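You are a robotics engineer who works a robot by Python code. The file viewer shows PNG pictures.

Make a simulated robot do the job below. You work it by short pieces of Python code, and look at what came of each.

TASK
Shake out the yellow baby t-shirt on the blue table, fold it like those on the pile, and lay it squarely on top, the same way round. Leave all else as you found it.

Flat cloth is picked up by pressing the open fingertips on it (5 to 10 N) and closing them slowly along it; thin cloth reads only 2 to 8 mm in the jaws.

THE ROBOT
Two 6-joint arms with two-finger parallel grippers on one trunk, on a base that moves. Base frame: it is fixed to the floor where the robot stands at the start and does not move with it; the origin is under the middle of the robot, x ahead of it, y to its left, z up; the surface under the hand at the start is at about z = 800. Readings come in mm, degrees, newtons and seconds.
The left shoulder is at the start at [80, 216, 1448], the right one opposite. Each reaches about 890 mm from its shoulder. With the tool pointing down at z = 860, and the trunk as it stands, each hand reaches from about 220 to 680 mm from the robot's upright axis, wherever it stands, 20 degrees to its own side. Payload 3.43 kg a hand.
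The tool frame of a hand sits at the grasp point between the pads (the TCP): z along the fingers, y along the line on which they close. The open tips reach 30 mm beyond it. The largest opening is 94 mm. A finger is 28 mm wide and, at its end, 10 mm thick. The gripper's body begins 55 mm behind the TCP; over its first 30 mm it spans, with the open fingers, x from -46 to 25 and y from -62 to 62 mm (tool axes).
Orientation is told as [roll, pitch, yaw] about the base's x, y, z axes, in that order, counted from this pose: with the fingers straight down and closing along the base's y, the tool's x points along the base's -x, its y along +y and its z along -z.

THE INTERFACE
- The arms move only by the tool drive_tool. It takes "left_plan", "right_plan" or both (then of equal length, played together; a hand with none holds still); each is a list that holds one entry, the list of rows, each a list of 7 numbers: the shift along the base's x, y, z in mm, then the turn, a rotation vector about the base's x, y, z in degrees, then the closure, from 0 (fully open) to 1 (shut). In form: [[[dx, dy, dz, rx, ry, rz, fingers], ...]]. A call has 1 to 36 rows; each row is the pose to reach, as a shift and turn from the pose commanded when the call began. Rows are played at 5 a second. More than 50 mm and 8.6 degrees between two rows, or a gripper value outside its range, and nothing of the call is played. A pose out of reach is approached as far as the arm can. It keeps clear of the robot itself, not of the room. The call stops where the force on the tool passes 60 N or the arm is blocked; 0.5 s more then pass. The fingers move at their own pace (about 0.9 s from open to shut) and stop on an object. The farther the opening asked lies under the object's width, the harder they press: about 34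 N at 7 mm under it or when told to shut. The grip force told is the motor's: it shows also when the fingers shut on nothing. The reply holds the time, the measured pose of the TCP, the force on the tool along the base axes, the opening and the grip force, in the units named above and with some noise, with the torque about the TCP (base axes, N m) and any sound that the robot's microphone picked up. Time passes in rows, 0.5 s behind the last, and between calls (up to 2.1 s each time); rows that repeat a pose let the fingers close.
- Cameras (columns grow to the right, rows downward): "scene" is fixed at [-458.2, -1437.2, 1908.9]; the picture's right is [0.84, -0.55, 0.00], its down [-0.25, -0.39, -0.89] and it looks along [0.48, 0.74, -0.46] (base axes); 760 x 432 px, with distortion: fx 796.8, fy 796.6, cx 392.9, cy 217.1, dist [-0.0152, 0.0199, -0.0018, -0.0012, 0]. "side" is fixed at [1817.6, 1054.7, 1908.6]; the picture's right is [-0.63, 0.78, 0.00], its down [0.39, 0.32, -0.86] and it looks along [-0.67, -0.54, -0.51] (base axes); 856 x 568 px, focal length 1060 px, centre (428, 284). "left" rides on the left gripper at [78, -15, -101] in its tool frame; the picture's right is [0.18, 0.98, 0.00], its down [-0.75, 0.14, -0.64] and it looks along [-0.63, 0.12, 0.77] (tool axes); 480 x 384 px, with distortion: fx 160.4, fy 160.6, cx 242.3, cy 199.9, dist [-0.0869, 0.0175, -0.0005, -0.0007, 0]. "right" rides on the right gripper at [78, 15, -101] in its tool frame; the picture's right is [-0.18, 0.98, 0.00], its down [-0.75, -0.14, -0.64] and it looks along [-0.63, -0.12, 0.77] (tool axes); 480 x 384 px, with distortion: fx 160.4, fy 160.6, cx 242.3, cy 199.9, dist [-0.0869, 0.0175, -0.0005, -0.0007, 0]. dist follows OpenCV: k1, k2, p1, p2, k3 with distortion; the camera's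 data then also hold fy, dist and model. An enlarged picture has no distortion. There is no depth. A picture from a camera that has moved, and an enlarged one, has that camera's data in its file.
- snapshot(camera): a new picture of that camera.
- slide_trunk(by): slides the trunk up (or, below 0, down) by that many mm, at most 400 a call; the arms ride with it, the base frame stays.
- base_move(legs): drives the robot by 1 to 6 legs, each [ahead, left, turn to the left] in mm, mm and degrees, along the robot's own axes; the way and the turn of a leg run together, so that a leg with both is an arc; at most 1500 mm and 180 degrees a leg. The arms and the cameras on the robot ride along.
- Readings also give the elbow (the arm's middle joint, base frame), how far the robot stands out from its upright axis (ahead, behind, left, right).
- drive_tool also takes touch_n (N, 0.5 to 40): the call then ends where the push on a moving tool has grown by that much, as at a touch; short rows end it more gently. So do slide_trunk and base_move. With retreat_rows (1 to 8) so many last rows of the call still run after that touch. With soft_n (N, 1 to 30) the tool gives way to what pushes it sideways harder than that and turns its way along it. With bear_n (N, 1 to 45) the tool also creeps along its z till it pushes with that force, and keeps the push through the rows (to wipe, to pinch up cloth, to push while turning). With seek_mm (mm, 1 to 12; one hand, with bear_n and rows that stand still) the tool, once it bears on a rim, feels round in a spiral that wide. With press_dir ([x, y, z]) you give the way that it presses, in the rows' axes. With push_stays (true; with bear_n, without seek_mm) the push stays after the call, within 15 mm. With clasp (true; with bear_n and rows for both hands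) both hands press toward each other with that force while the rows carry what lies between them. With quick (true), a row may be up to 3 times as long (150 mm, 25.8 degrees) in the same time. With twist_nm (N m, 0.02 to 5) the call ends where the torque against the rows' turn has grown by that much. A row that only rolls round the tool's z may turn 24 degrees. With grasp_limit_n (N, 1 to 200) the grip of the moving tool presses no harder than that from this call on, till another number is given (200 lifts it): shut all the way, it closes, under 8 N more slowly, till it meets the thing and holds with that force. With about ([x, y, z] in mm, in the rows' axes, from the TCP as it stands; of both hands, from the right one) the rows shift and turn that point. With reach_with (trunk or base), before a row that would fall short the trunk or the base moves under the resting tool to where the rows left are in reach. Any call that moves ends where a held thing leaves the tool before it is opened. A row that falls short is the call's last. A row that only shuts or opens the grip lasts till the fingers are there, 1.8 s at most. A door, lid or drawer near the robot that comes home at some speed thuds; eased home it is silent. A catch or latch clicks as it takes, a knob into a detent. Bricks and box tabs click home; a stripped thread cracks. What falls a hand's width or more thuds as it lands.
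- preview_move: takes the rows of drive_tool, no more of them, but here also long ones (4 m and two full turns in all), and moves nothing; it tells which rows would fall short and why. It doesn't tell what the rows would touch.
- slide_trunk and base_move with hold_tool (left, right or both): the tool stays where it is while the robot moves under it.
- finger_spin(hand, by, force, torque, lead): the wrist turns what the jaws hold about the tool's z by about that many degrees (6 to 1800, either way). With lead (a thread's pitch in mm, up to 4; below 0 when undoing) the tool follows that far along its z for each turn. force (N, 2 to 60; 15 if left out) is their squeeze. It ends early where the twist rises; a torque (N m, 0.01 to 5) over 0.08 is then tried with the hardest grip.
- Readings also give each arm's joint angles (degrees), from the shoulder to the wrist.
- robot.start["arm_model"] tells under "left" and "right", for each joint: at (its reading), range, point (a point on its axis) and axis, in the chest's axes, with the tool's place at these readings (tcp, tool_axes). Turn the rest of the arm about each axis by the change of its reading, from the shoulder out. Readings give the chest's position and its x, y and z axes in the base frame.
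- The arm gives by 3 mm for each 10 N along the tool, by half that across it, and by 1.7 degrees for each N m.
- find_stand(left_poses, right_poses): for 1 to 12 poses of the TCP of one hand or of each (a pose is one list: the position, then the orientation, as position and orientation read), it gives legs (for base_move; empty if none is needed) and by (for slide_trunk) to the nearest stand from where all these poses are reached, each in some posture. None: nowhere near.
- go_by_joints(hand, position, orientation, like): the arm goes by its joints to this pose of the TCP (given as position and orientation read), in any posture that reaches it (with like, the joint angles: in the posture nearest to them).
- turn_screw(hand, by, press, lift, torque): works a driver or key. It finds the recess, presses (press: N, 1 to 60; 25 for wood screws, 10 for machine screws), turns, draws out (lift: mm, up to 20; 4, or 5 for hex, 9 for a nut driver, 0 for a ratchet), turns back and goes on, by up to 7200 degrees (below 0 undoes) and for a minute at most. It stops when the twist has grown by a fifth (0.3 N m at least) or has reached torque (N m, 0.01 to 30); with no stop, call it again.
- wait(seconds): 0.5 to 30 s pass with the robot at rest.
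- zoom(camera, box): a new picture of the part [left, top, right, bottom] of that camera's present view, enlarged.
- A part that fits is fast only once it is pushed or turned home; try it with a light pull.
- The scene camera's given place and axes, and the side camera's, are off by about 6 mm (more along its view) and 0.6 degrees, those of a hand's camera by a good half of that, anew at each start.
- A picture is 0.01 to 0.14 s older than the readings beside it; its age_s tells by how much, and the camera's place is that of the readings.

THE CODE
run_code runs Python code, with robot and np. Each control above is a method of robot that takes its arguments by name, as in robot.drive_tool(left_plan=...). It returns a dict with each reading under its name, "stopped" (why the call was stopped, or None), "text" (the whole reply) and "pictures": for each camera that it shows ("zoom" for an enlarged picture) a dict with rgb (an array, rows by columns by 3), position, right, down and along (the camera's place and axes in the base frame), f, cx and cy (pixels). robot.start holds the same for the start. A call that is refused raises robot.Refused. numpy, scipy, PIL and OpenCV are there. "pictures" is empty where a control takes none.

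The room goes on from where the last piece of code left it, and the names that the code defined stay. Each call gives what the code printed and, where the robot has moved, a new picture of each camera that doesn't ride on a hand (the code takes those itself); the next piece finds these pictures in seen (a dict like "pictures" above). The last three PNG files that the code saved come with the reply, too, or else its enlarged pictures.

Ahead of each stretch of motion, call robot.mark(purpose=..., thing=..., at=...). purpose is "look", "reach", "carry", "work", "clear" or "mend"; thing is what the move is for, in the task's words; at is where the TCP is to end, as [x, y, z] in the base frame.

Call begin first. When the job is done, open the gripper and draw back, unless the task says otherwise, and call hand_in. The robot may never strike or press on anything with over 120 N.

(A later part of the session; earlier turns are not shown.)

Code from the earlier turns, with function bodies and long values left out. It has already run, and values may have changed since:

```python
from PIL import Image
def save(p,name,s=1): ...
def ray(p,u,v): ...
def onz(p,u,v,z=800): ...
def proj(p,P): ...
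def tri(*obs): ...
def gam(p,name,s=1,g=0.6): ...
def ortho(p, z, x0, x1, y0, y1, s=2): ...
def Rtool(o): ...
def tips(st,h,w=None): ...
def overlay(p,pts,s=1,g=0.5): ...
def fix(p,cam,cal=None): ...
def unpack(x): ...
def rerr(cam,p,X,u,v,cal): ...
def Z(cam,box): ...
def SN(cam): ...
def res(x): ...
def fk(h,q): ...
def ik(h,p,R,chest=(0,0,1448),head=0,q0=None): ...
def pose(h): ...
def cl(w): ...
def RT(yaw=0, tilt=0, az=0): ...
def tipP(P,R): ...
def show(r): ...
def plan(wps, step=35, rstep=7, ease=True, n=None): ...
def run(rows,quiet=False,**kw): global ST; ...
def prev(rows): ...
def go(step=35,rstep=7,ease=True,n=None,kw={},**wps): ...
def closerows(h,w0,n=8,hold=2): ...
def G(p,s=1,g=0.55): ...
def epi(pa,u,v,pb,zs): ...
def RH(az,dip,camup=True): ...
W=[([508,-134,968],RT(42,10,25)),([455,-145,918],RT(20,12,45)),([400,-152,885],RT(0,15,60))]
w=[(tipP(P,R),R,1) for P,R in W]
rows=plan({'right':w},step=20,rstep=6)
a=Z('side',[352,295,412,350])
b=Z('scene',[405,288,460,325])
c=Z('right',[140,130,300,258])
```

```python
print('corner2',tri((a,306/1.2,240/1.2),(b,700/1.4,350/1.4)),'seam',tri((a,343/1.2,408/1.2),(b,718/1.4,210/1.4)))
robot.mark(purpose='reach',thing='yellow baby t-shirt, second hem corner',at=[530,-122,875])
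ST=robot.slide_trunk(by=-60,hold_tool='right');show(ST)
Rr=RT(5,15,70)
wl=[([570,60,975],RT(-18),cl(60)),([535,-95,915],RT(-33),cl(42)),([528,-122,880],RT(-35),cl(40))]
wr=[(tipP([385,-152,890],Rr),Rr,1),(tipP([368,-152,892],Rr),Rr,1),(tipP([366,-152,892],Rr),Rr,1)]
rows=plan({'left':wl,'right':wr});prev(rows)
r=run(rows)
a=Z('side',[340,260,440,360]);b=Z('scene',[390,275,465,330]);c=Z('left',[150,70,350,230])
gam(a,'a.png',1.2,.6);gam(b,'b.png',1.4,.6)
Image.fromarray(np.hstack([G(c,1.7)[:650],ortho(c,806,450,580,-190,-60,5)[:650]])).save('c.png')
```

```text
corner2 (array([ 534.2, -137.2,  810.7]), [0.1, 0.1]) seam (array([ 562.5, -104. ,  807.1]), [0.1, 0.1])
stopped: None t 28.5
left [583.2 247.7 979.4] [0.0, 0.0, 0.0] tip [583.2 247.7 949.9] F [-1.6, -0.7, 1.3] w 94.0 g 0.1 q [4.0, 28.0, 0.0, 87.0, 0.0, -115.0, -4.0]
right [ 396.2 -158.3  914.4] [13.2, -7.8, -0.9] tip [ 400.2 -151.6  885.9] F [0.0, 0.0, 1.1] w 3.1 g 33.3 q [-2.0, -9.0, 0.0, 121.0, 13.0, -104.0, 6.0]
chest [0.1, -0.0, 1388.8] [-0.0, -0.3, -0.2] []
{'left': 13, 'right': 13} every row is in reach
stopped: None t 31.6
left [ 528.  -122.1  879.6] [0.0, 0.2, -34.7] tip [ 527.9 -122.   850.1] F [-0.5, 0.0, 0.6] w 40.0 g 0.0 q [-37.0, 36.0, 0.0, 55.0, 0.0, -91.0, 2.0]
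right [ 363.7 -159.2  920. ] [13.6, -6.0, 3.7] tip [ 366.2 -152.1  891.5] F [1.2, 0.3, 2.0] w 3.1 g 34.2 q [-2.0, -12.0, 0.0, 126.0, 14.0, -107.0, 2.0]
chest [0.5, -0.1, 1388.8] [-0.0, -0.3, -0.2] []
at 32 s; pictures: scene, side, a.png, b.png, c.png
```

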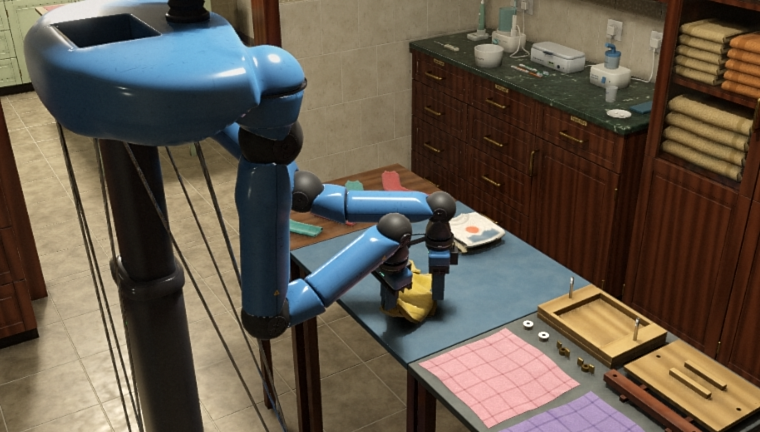

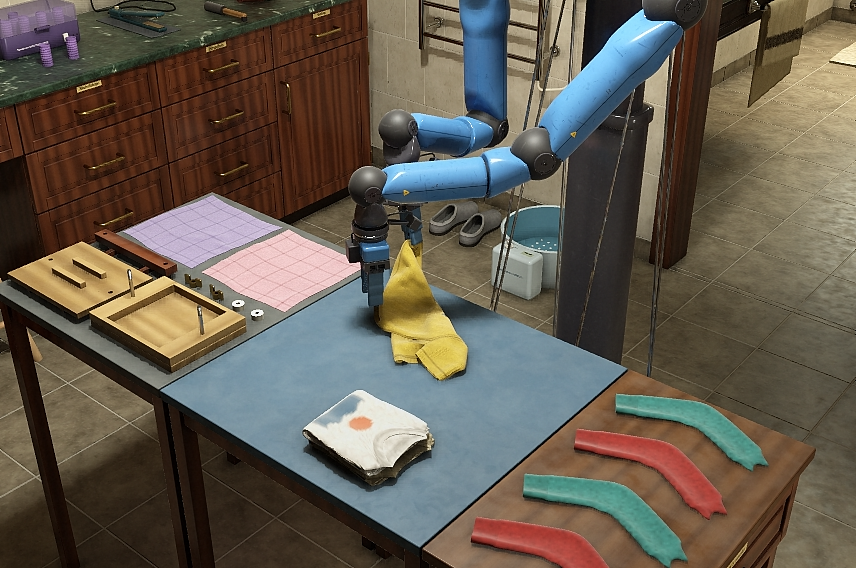

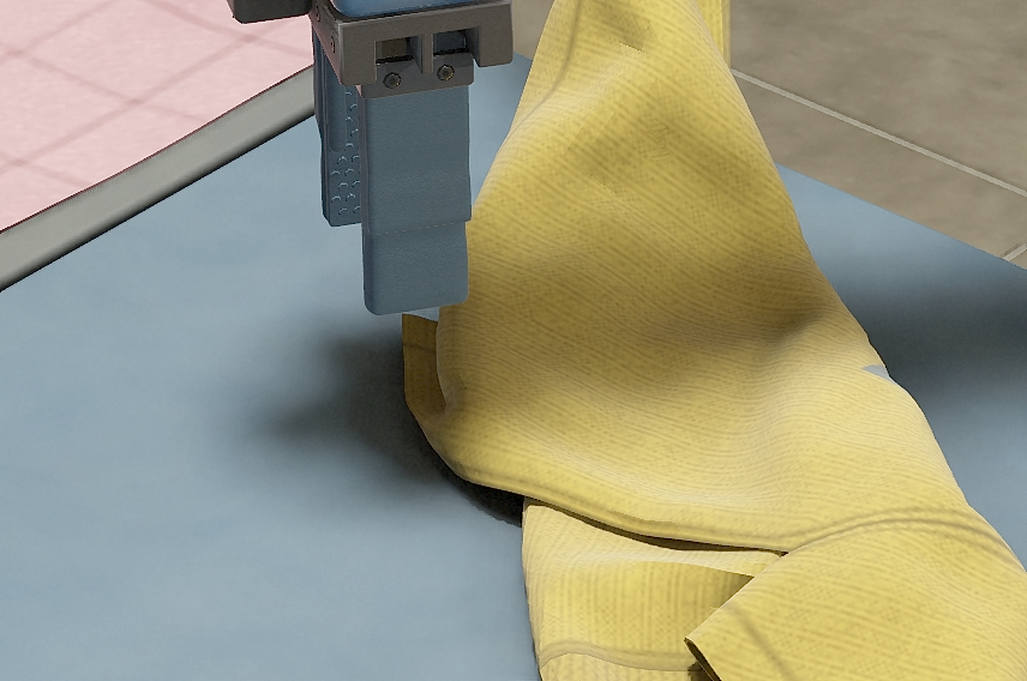

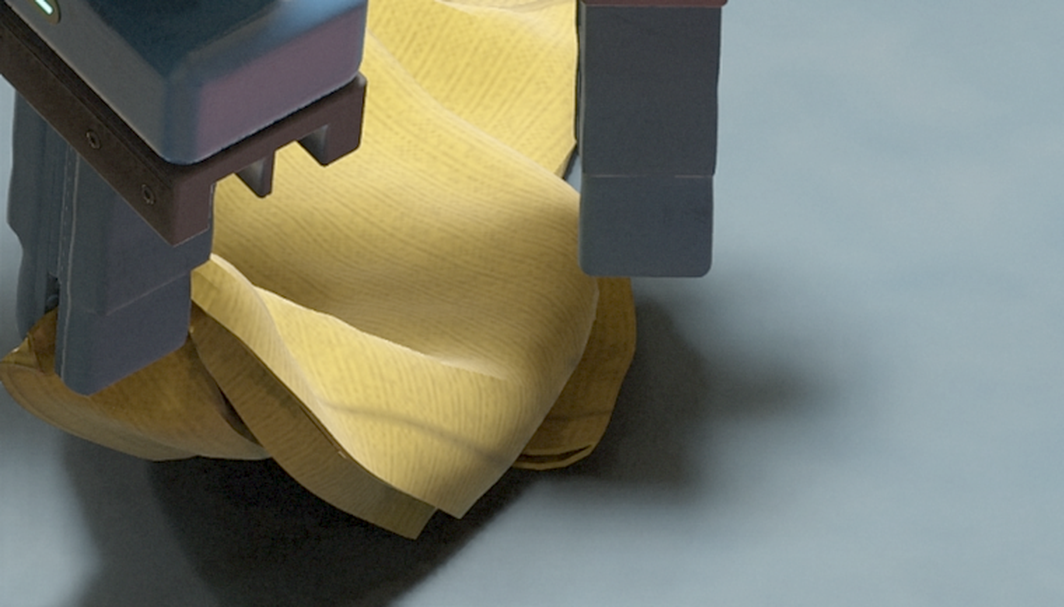

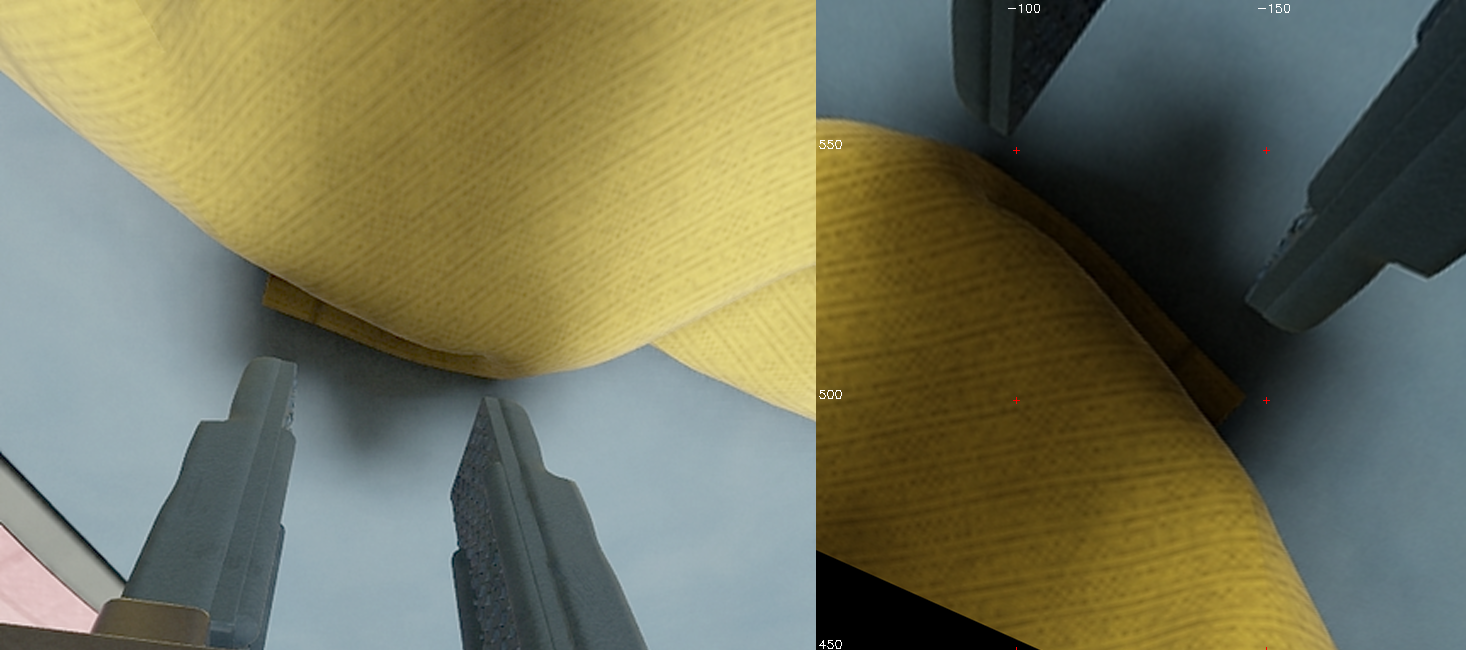

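```python
C,err=tri((a,403/1.2,314/1.2),(b,597/1.4,447/1.4),(c,263/1.7,304/1.7));print(C,err)
S,err=tri((a,406/1.2,400/1.2),(b,635/1.4,345/1.4));print(S,err)
u=(S-C)[:2];u/=np.linalg.norm(u);n=np.array([-u[1],u[0]]);azu=np.degrees(np.arctan2(u[1],u[0]));print(azu)
Gc=C[:2]+14*u+0.5*n;RL=RT(azu-90);print(Gc)
go(left=[([*(Gc-2*n),858],RL,cl(40)),([*Gc,840],RL,cl(40))],n=4,ease=False)
r=go(left=[([*Gc,824],RL,cl(40))],n=4,ease=False,kw=dict(touch_n=6))
a=Z('side',[340,280,420,350]);b=Z('scene',[400,280,465,325]);c=Z('left',[170,100,330,228])
gam(a,'a.png',1.2,.6);gam(b,'b.png',1.4,.6);gam(c,'c.png',2,.5)
```

```text
[ 500.2 -144.8  810. ] [0.4, 0.3, 0.5]
[ 532.2 -115.6  808.5] [0.0, 0.0]
42.38045120460529
[ 510.20456989 -134.9939518 ]
stopped: None t 32.8
left [ 510.9 -135.1  840. ] [0.1, -0.1, -48.1] tip [ 511.  -135.1  810.5] F [-0.4, -1.1, 2.5] w 40.0 g 0.0 q [-39.0, 36.0, 0.0, 47.0, -0.0, -83.0, -9.0]
right [ 363.7 -159.5  919.5] [13.6, -6.0, 3.8] tip [ 366.2 -152.4  891. ] F [1.2, 0.2, 2.0] w 3.1 g 33.9 q [-2.0, -12.0, 0.0, 125.0, 14.0, -107.0, 2.0]
chest [0.5, -0.3, 1388.8] [-0.0, -0.3, -0.2] []
stopped: stopped in row 4 (left hand): the force on the tool changed by as much as was asked; the commanded pose now lies on the row's line, as far along as the tool got t 34.3
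left [ 510.7 -134.9  833.5] [0.2, 0.0, -47.5] tip [ 510.8 -134.8  804. ] F [-0.3, -0.6, 2.9] w 40.0 g 0.2 q [-39.0, 37.0, 0.0, 45.0, -0.0, -82.0, -8.0]
right [ 363.3 -159.4  919.6] [13.6, -6.0, 3.8] tip [ 365.8 -152.3  891.1] F [0.8, 0.8, 1.9] w 3.1 g 34.2 q [-2.0, -12.0, 0.0, 125.0, 14.0, -107.0, 2.0]
chest [-0.1, -0.1, 1388.8] [-0.0, -0.3, -0.2] []
at 35 s; pictures: scene, side, a.png, b.png, c.png
```

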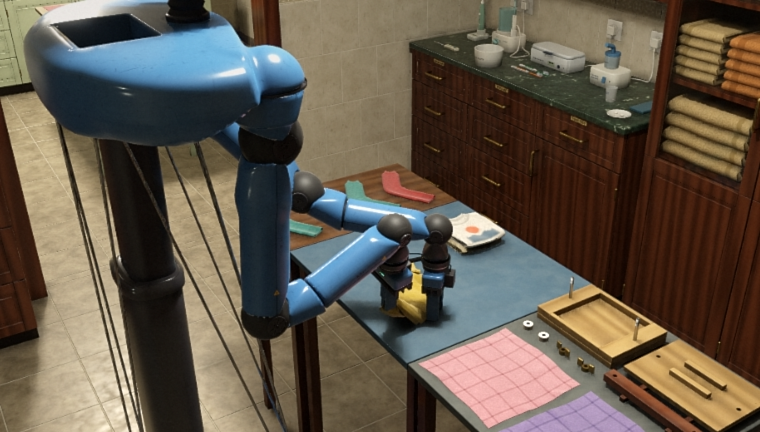

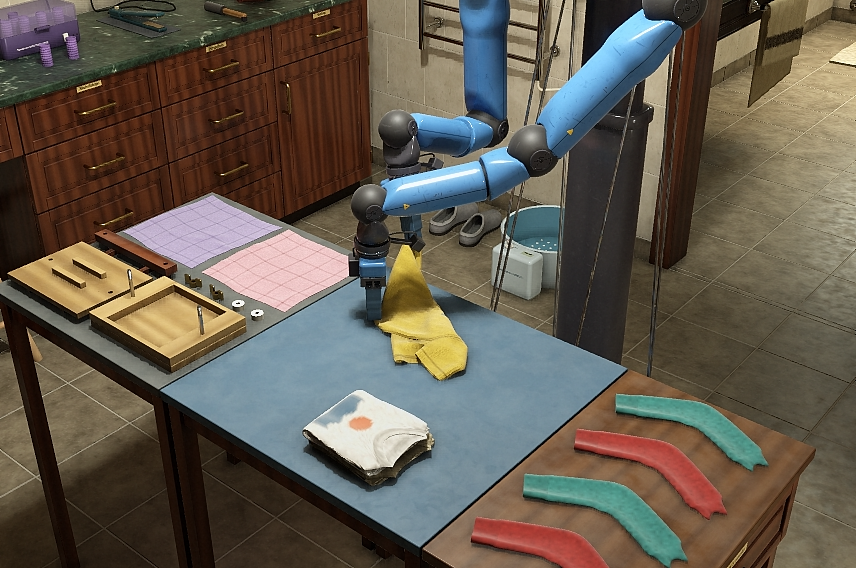

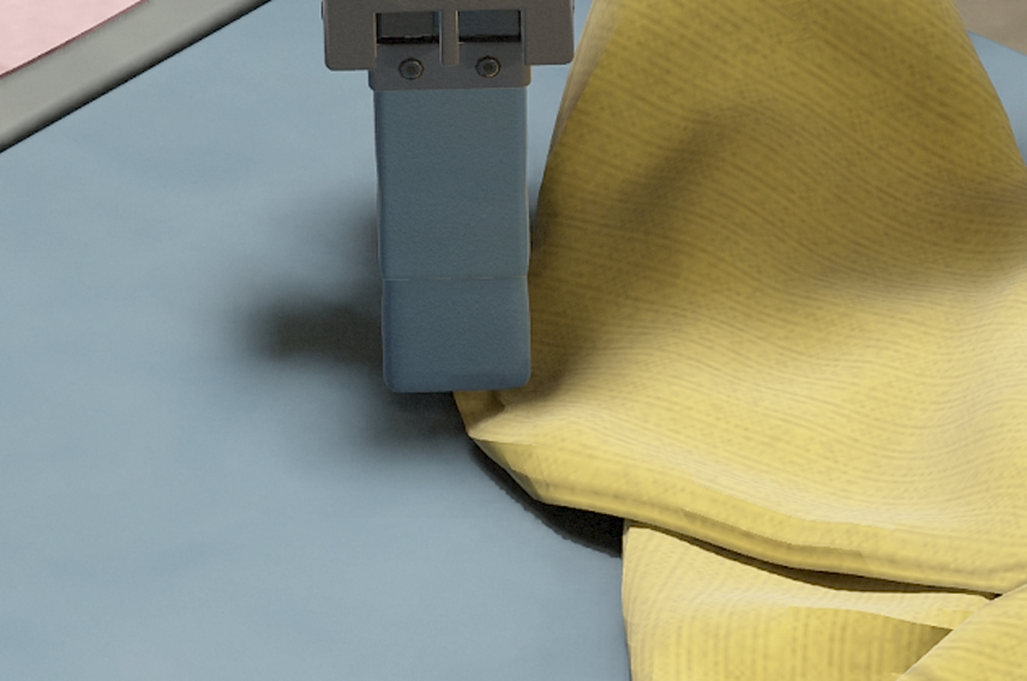

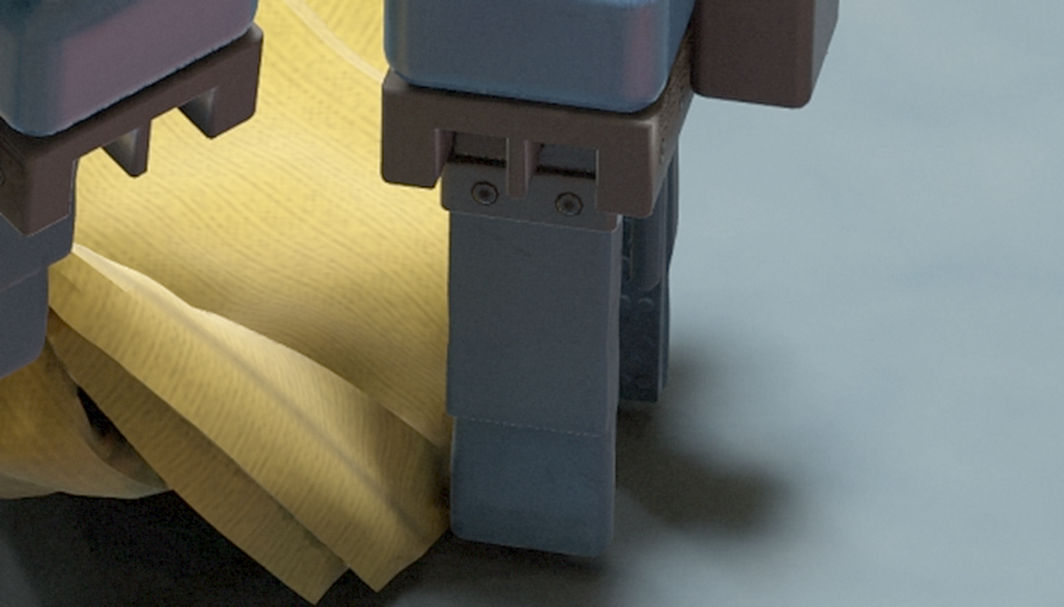

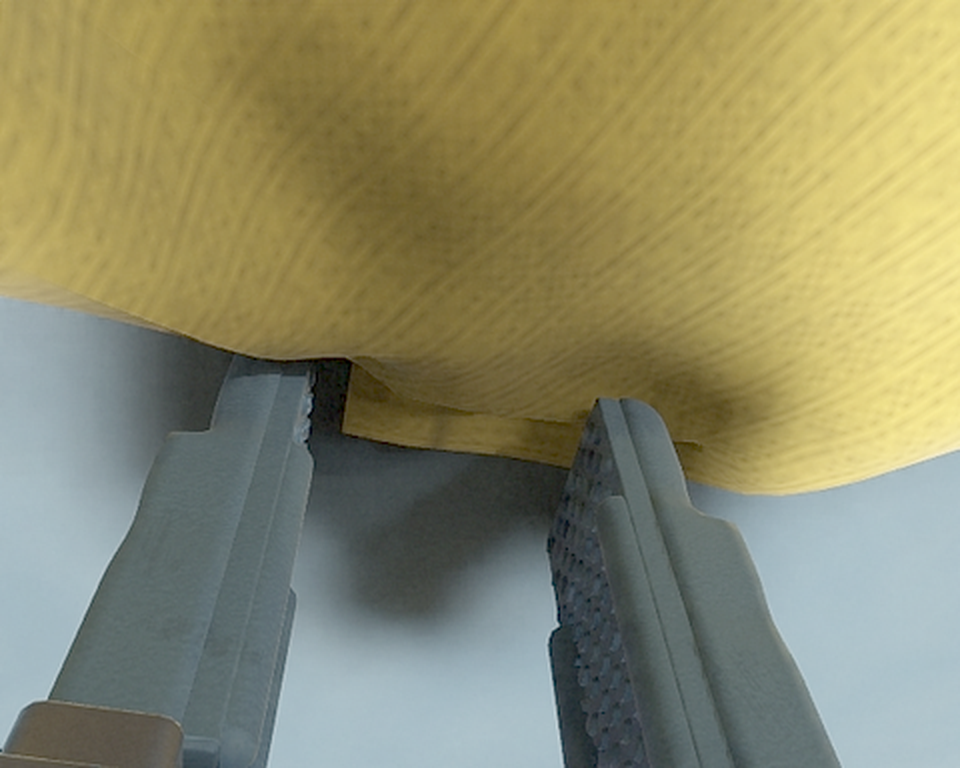

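```python
Rr=pose('right')[1]
robot.mark(purpose='work',thing='yellow baby t-shirt, pull the pleat out of the hem',at=tipP([365,-150,925],Rr).round().tolist())
r=go(right=[(tipP([365,-150,925],Rr),Rr,1)],n=4)
a=Z('side',[340,250,440,350]);b=Z('scene',[385,270,465,330]);c=Z('left',[170,100,330,228])
gam(a,'a.png',1.2,.6);gam(b,'b.png',1.4,.6);gam(c,'c.png',2,.5)
```

```text
stopped: None t 35.8
left [ 510.6 -134.8  833.6] [0.1, 0.0, -47.5] tip [ 510.6 -134.8  804.1] F [-0.7, -0.8, 3.5] w 40.0 g 0.1 q [-39.0, 37.0, 0.0, 45.0, -0.0, -82.0, -8.0]
right [ 362.3 -156.8  953.5] [13.6, -6.0, 3.8] tip [ 364.8 -149.7  925. ] F [0.4, 0.5, -1.2] w 3.1 g 33.9 q [-2.0, -10.0, 0.0, 130.0, 15.0, -114.0, 4.0]
chest [0.1, -0.0, 1388.8] [-0.0, -0.3, -0.2] []
at 36 s; pictures: scene, side, a.png, b.png, c.png
```

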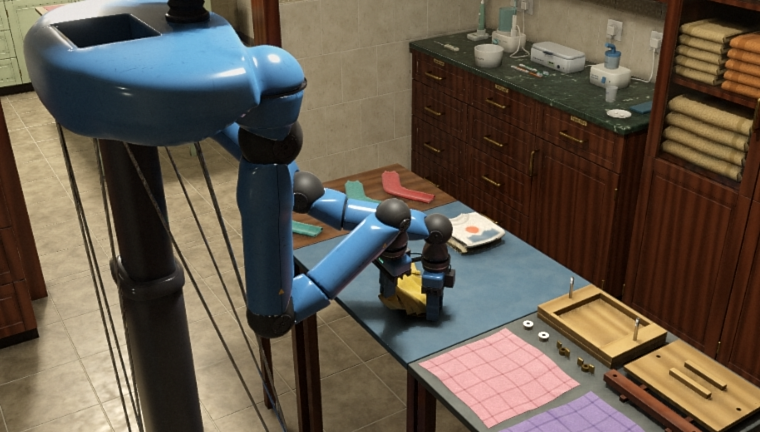

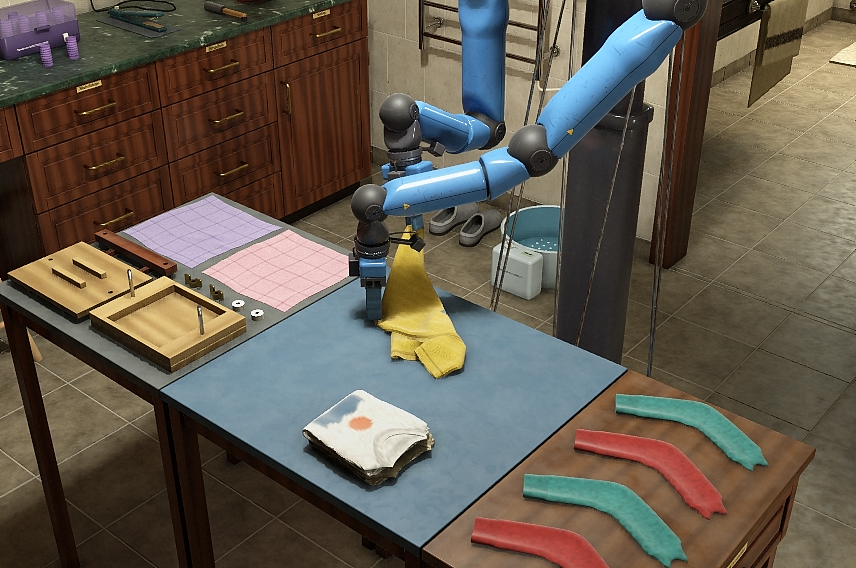

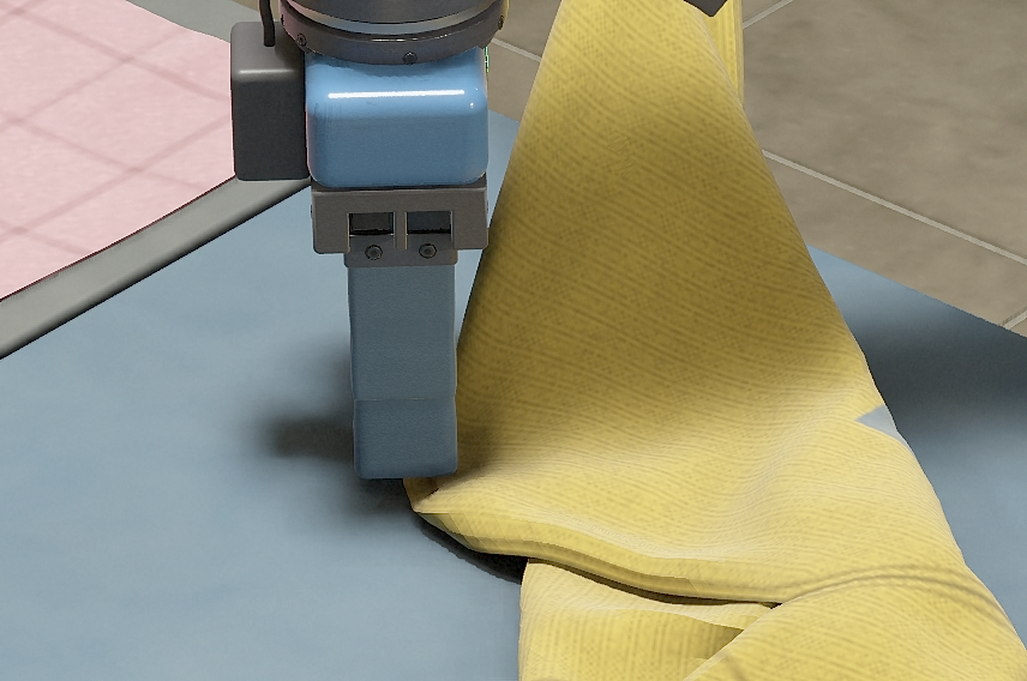

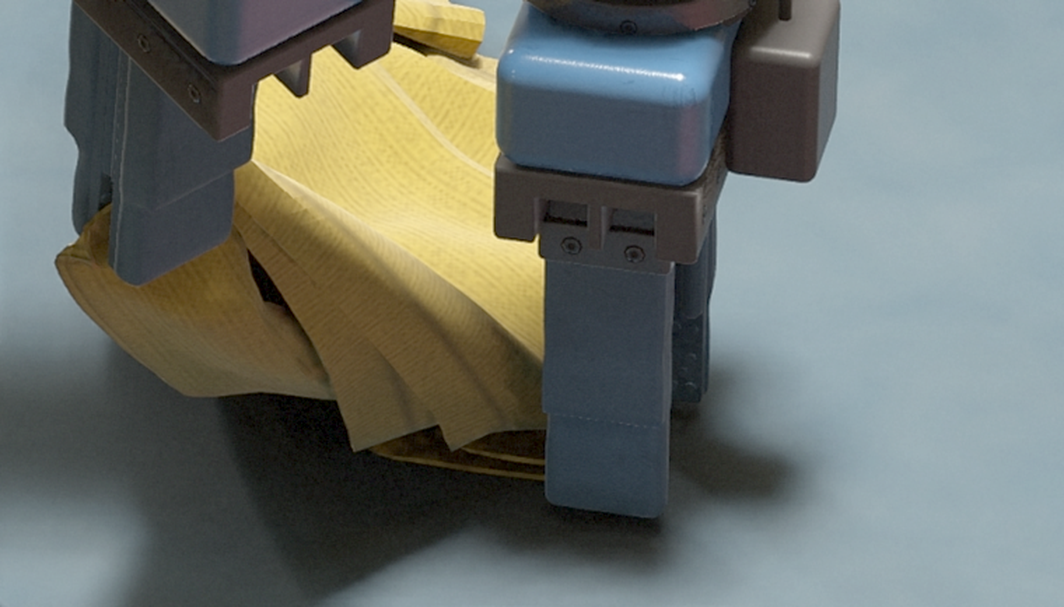

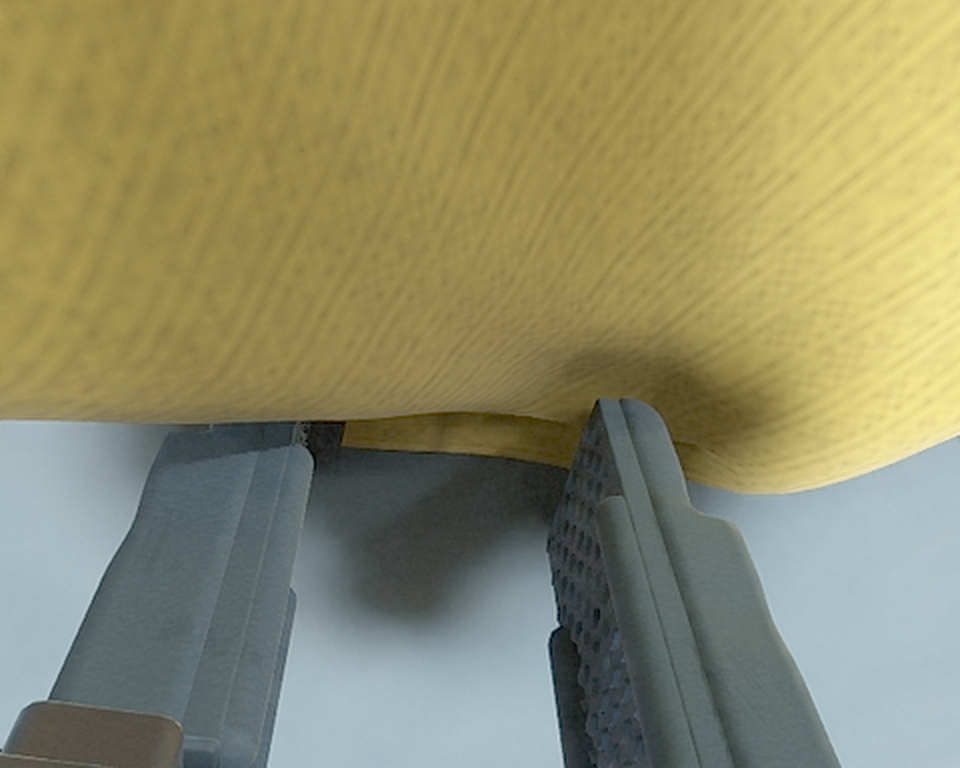

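```python
robot.mark(purpose='mend',thing='yellow baby t-shirt, free the pleat from under the finger',at=[511.5,-136,842])
r=go(left=[([511.5,-136,842],RL,cl(40))],n=2,ease=False)
a=Z('side',[340,250,440,350]);b=Z('scene',[385,270,465,330]);c=Z('left',[170,100,330,228])
gam(a,'a.png',1.2,.6);gam(b,'b.png',1.4,.6);gam(c,'c.png',2,.5)
```

```text
stopped: None t 36.7
left [ 511.2 -136.   841.4] [0.1, -0.1, -47.5] tip [ 511.3 -136.   811.9] F [-0.8, -0.9, 0.4] w 40.0 g 0.1 q [-39.0, 36.0, 0.0, 47.0, -0.0, -84.0, -8.0]
right [ 362.4 -157.1  953.5] [13.6, -6.0, 3.8] tip [ 364.9 -150.   925. ] F [-0.1, 0.3, -0.6] w 3.1 g 34.4 q [-2.0, -10.0, 0.0, 130.0, 15.0, -114.0, 4.0]
chest [0.2, -0.1, 1388.8] [-0.0, -0.3, -0.2] []
at 37 s; pictures: scene, side, a.png, b.png, c.png
```

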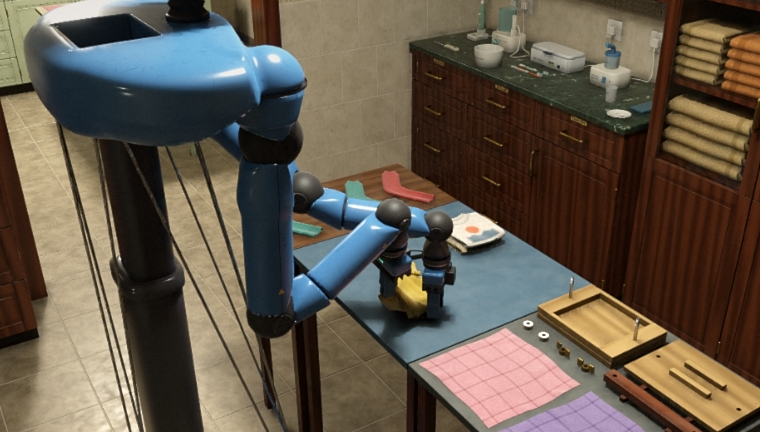

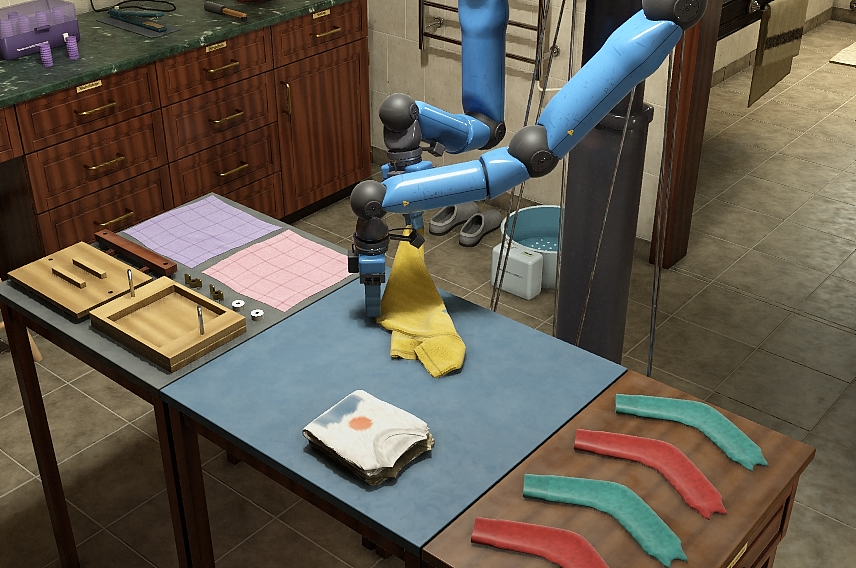

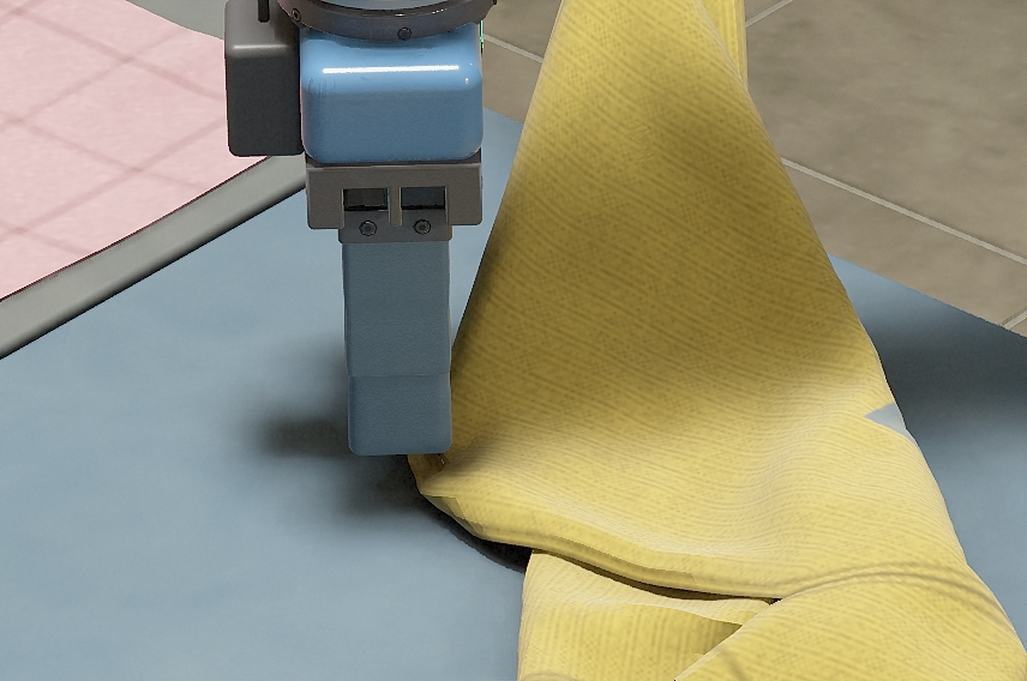

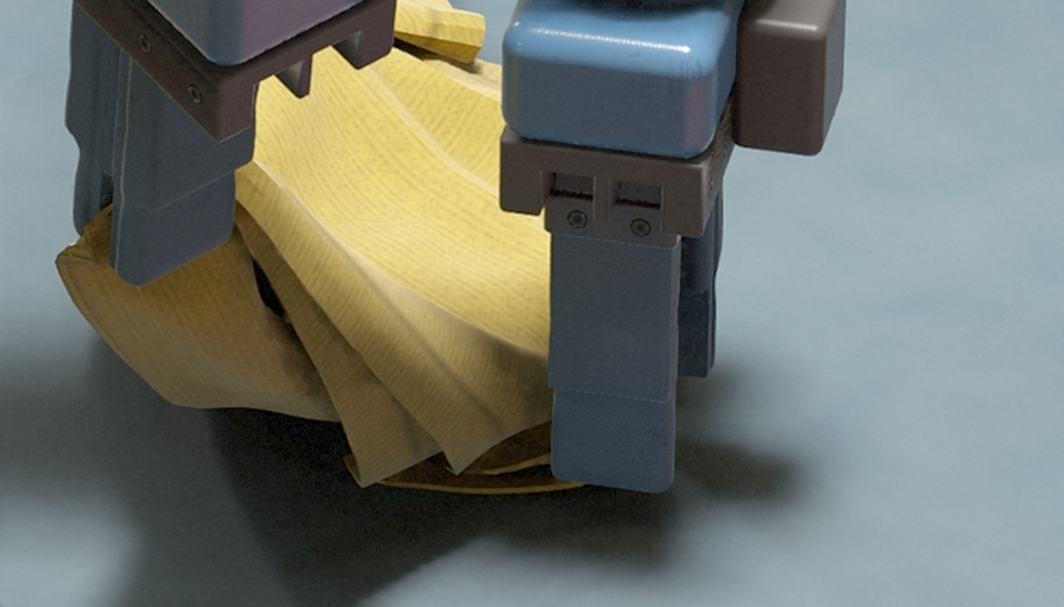

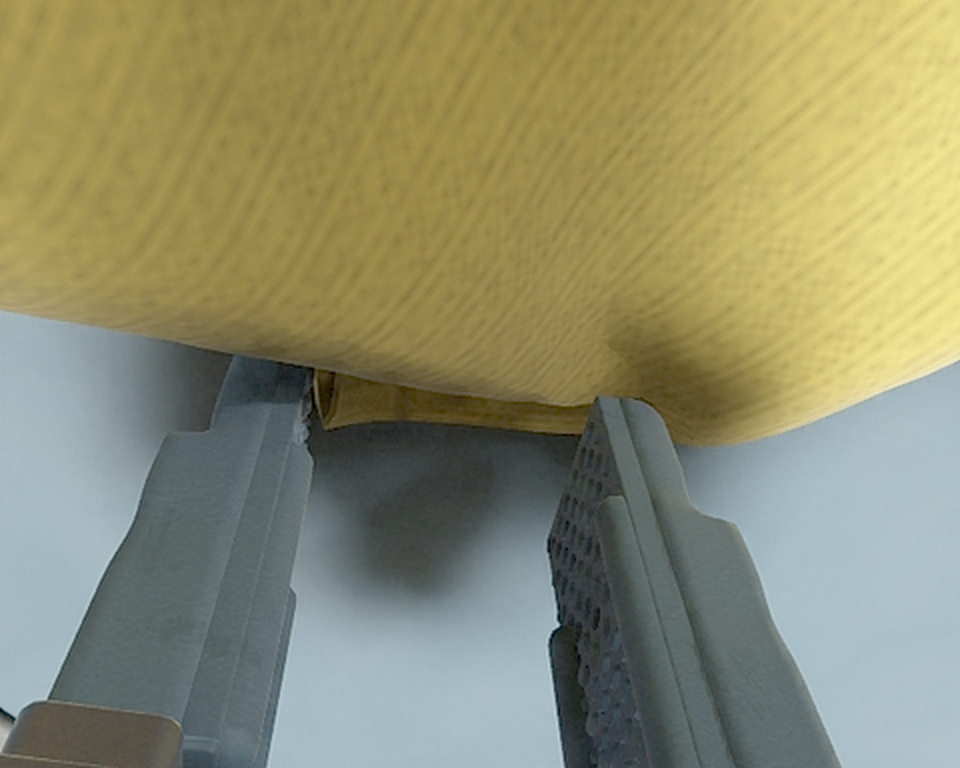

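```python
Gc2=np.array([511.3,-136])-7*u
robot.mark(purpose='reach',thing='yellow baby t-shirt, second hem corner',at=[*Gc2.round(),833])
r=run(plan({'left':[([*Gc2,840],RL,cl(40)),([*Gc2,826],RL,cl(40))]},n=5,ease=False),touch_n=6)
r=run({'left':closerows('left',40)},bear_n=7)
a=Z('side',[340,250,440,350]);b=Z('scene',[385,270,465,330]);c=Z('left',[170,100,330,228])
gam(a,'a.png',1.2,.6);gam(b,'b.png',1.4,.6);gam(c,'c.png',2,.5)
```

```text
stopped: stopped in row 5 (left hand): the force on the tool changed by as much as was asked; the commanded pose now lies on the row's line, as far along as the tool got t 38.5
left [ 506.6 -141.   833.4] [-0.1, -0.1, -47.8] tip [ 506.6 -141.1  803.9] F [-0.9, -0.1, 3.1] w 40.0 g 0.1 q [-40.0, 37.0, 0.0, 45.0, 0.0, -82.0, -8.0]
right [ 362.5 -157.   953.3] [13.6, -6.0, 3.8] tip [ 365.  -149.9  924.8] F [0.0, -0.4, -0.3] w 3.1 g 34.1 q [-2.0, -10.0, 0.0, 130.0, 15.0, -114.0, 4.0]
chest [0.4, -0.1, 1388.7] [0.1, -0.3, -0.2] []
stopped: None t 45.9
left [ 506.2 -141.2  832.8] [-0.1, 0.4, -47.9] tip [ 506.  -141.1  803.3] F [-0.6, -0.1, 7.2] w 4.9 g 5.8 q [-40.0, 37.0, 0.0, 44.0, 0.0, -82.0, -8.0]
right [ 362.  -157.   953.6] [13.6, -6.0, 3.8] tip [ 364.5 -149.9  925.1] F [0.1, 0.1, 0.3] w 3.1 g 33.7 q [-2.0, -10.0, 0.0, 130.0, 15.0, -114.0, 4.0]
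chest [-0.3, -0.0, 1388.8] [-0.0, -0.3, -0.2] []
at 46 s; pictures: scene, side, a.png, b.png, c.png
```

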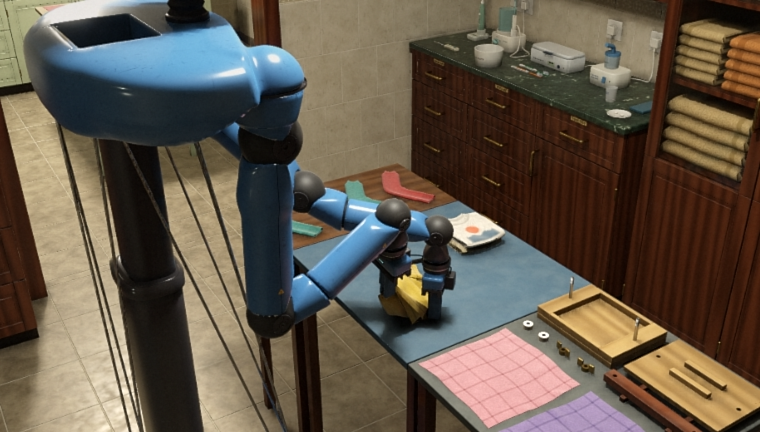

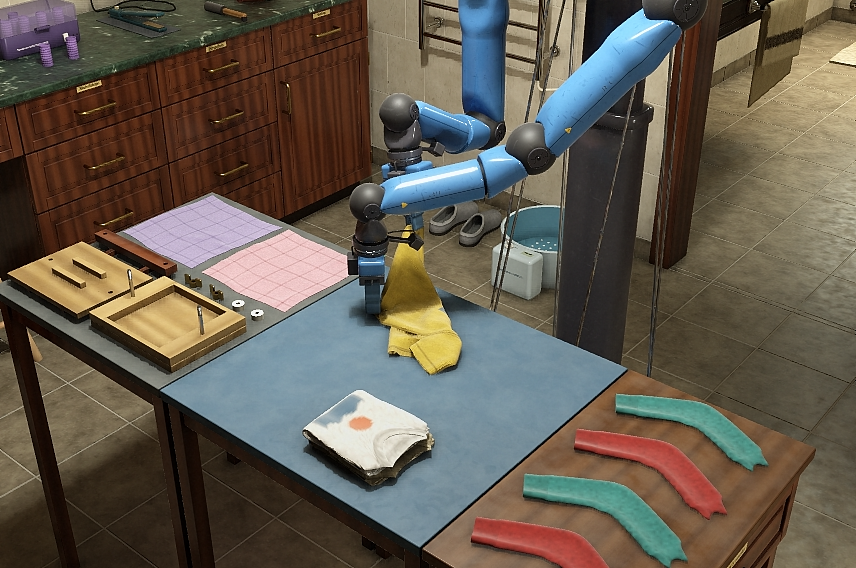

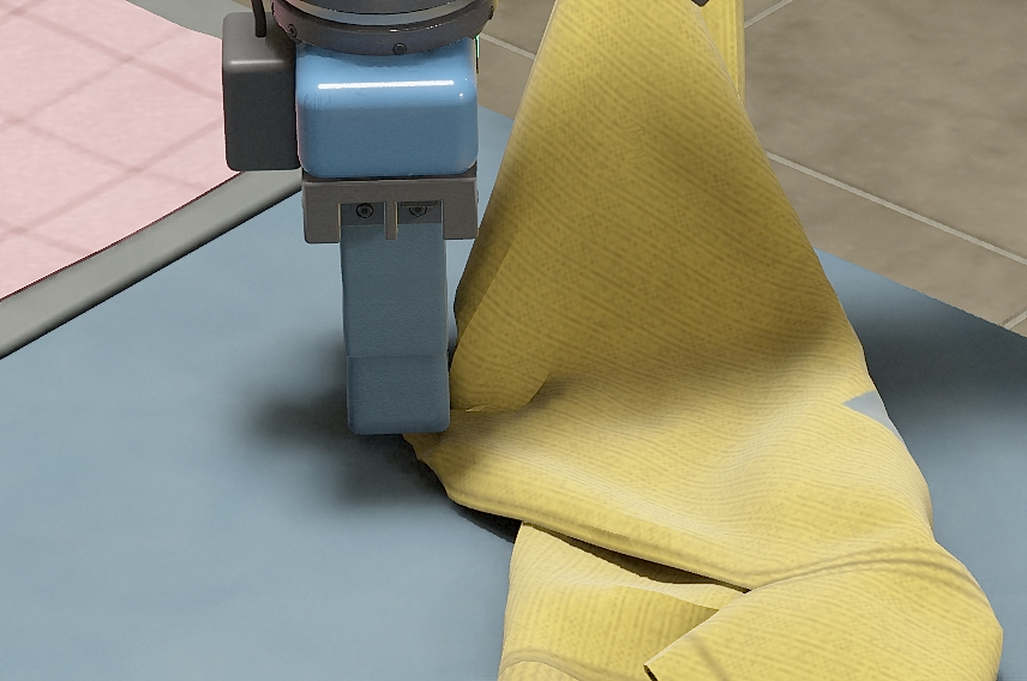

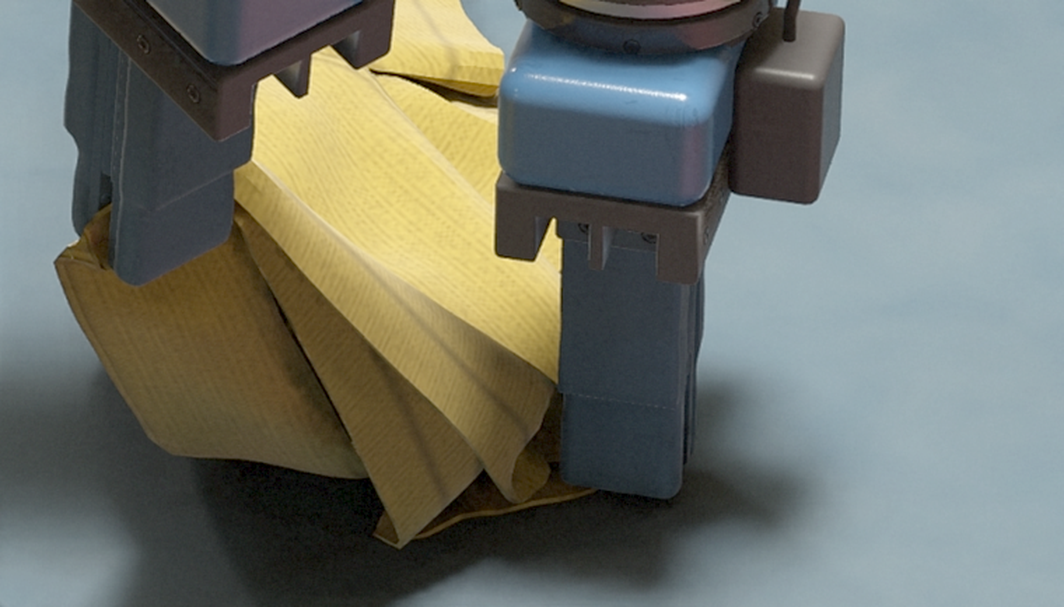

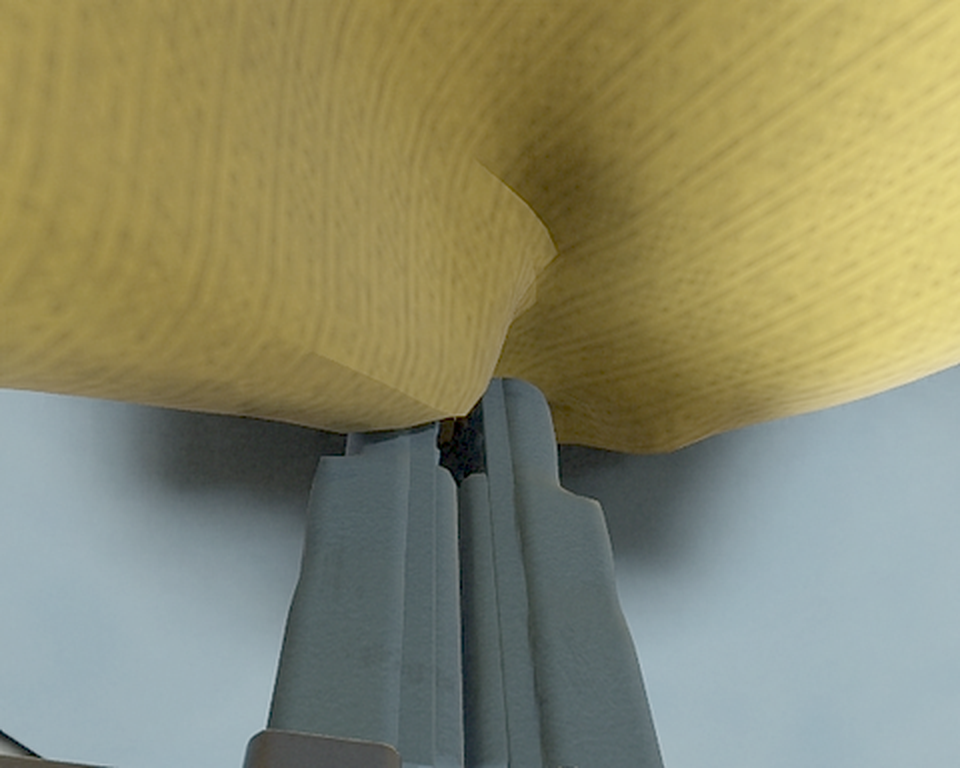

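```python
def pairw(mid,az,sep,Rl,Rr,dz=0,g=1):
    # az: direction from the right tip to the left tip
    d=np.array([np.cos(np.radians(az)),np.sin(np.radians(az)),0])*sep/2+np.array([0,0,dz/2])
    return (tipP(np.array(mid)+d,Rl),Rl,g),(tipP(np.array(mid)-d,Rr),Rr,g)
W=[pairw([445,-140,905],6,150,RT(-35),RT(8,17,60),dz=-60),
   pairw([500,-105,1000],30,162,RT(10,12,0),RT(35,25,30),dz=-10),
   pairw([570,-60,1110],65,168,RT(58,28,0),RT(68,35,10)),
   pairw([625,-25,1190],90,172,RT(90,40,0),RT(90,40,0))]
wl=[w[0] for w in W];wr=[w[1] for w in W]
for l,r_ in W: print(ik('left',*l[:2],chest=(0,0,1388)),ik('right',*r_[:2],chest=(0,0,1388)))
rows=plan({'left':wl,'right':wr},step=30,rstep=7);prev(rows)
robot.mark(purpose='work',thing='yellow baby t-shirt, lift by both hem corners',at=wl[-1][0].round().tolist())
r=run(rows)
a=Z('side',[270,90,520,390]);b=Z('scene',[370,90,520,300]);c=SN('left')
gam(a,'a.png',1.3,.7);gam(b,'b.png',1.5,.6);gam(c,'c.png',2,.6)
```

```text
(array([-38.,  36.,   0.,  60.,   0., -96.,   3.]), 0.0, array([ 269.,   66., 1115.])) (array([  -2.,  -11.,    0.,  133.,   15., -111.,    1.]), 0.0, array([  46., -217., 1025.]))
(array([ -32.,   33.,    0.,   86.,   -7., -109.,   40.]), 0.0, array([ 272.,   94., 1103.])) (array([  -4.,   -4.,    0.,  138.,   11., -111.,  -24.]), 0.0, array([  90., -215., 1024.]))
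(array([ -26.,   32.,    0.,  107.,  -13., -113.,   76.]), 0.0, array([ 282.,  118., 1102.])) (array([ -10.,   15.,    0.,  134.,    0., -114.,  -58.]), 0.0, array([ 210., -193., 1049.]))
(array([ -21.,   35.,    0.,  116.,  -15., -112.,  101.]), 0.0, array([ 300.,  129., 1111.])) (array([ -15.,   33.,    0.,  119.,  -10., -113.,  -83.]), 0.0, array([ 301., -157., 1105.]))
{'left': 23, 'right': 23} every row is in reach
stopped: None t 51.1
left [ 605.6   61.4 1209.4] [-40.3, -0.1, 90.4] tip [ 624.7   61.6 1186.9] F [-0.9, -0.2, -0.8] w 2.2 g 34.5 q [-22.0, 34.0, 0.0, 116.0, -15.0, -111.0, 101.0]
right [ 607.2 -110.7 1212.3] [-40.1, 0.0, 89.7] tip [ 626.2 -110.8 1189.7] F [-2.3, 2.3, -0.3] w 3.1 g 33.7 q [-15.0, 33.0, 0.0, 119.0, -11.0, -113.0, -82.0]
chest [0.5, -0.1, 1388.8] [-0.0, -0.3, -0.2] []
at 52 s; pictures: scene, side, a.png, b.png, c.png
```

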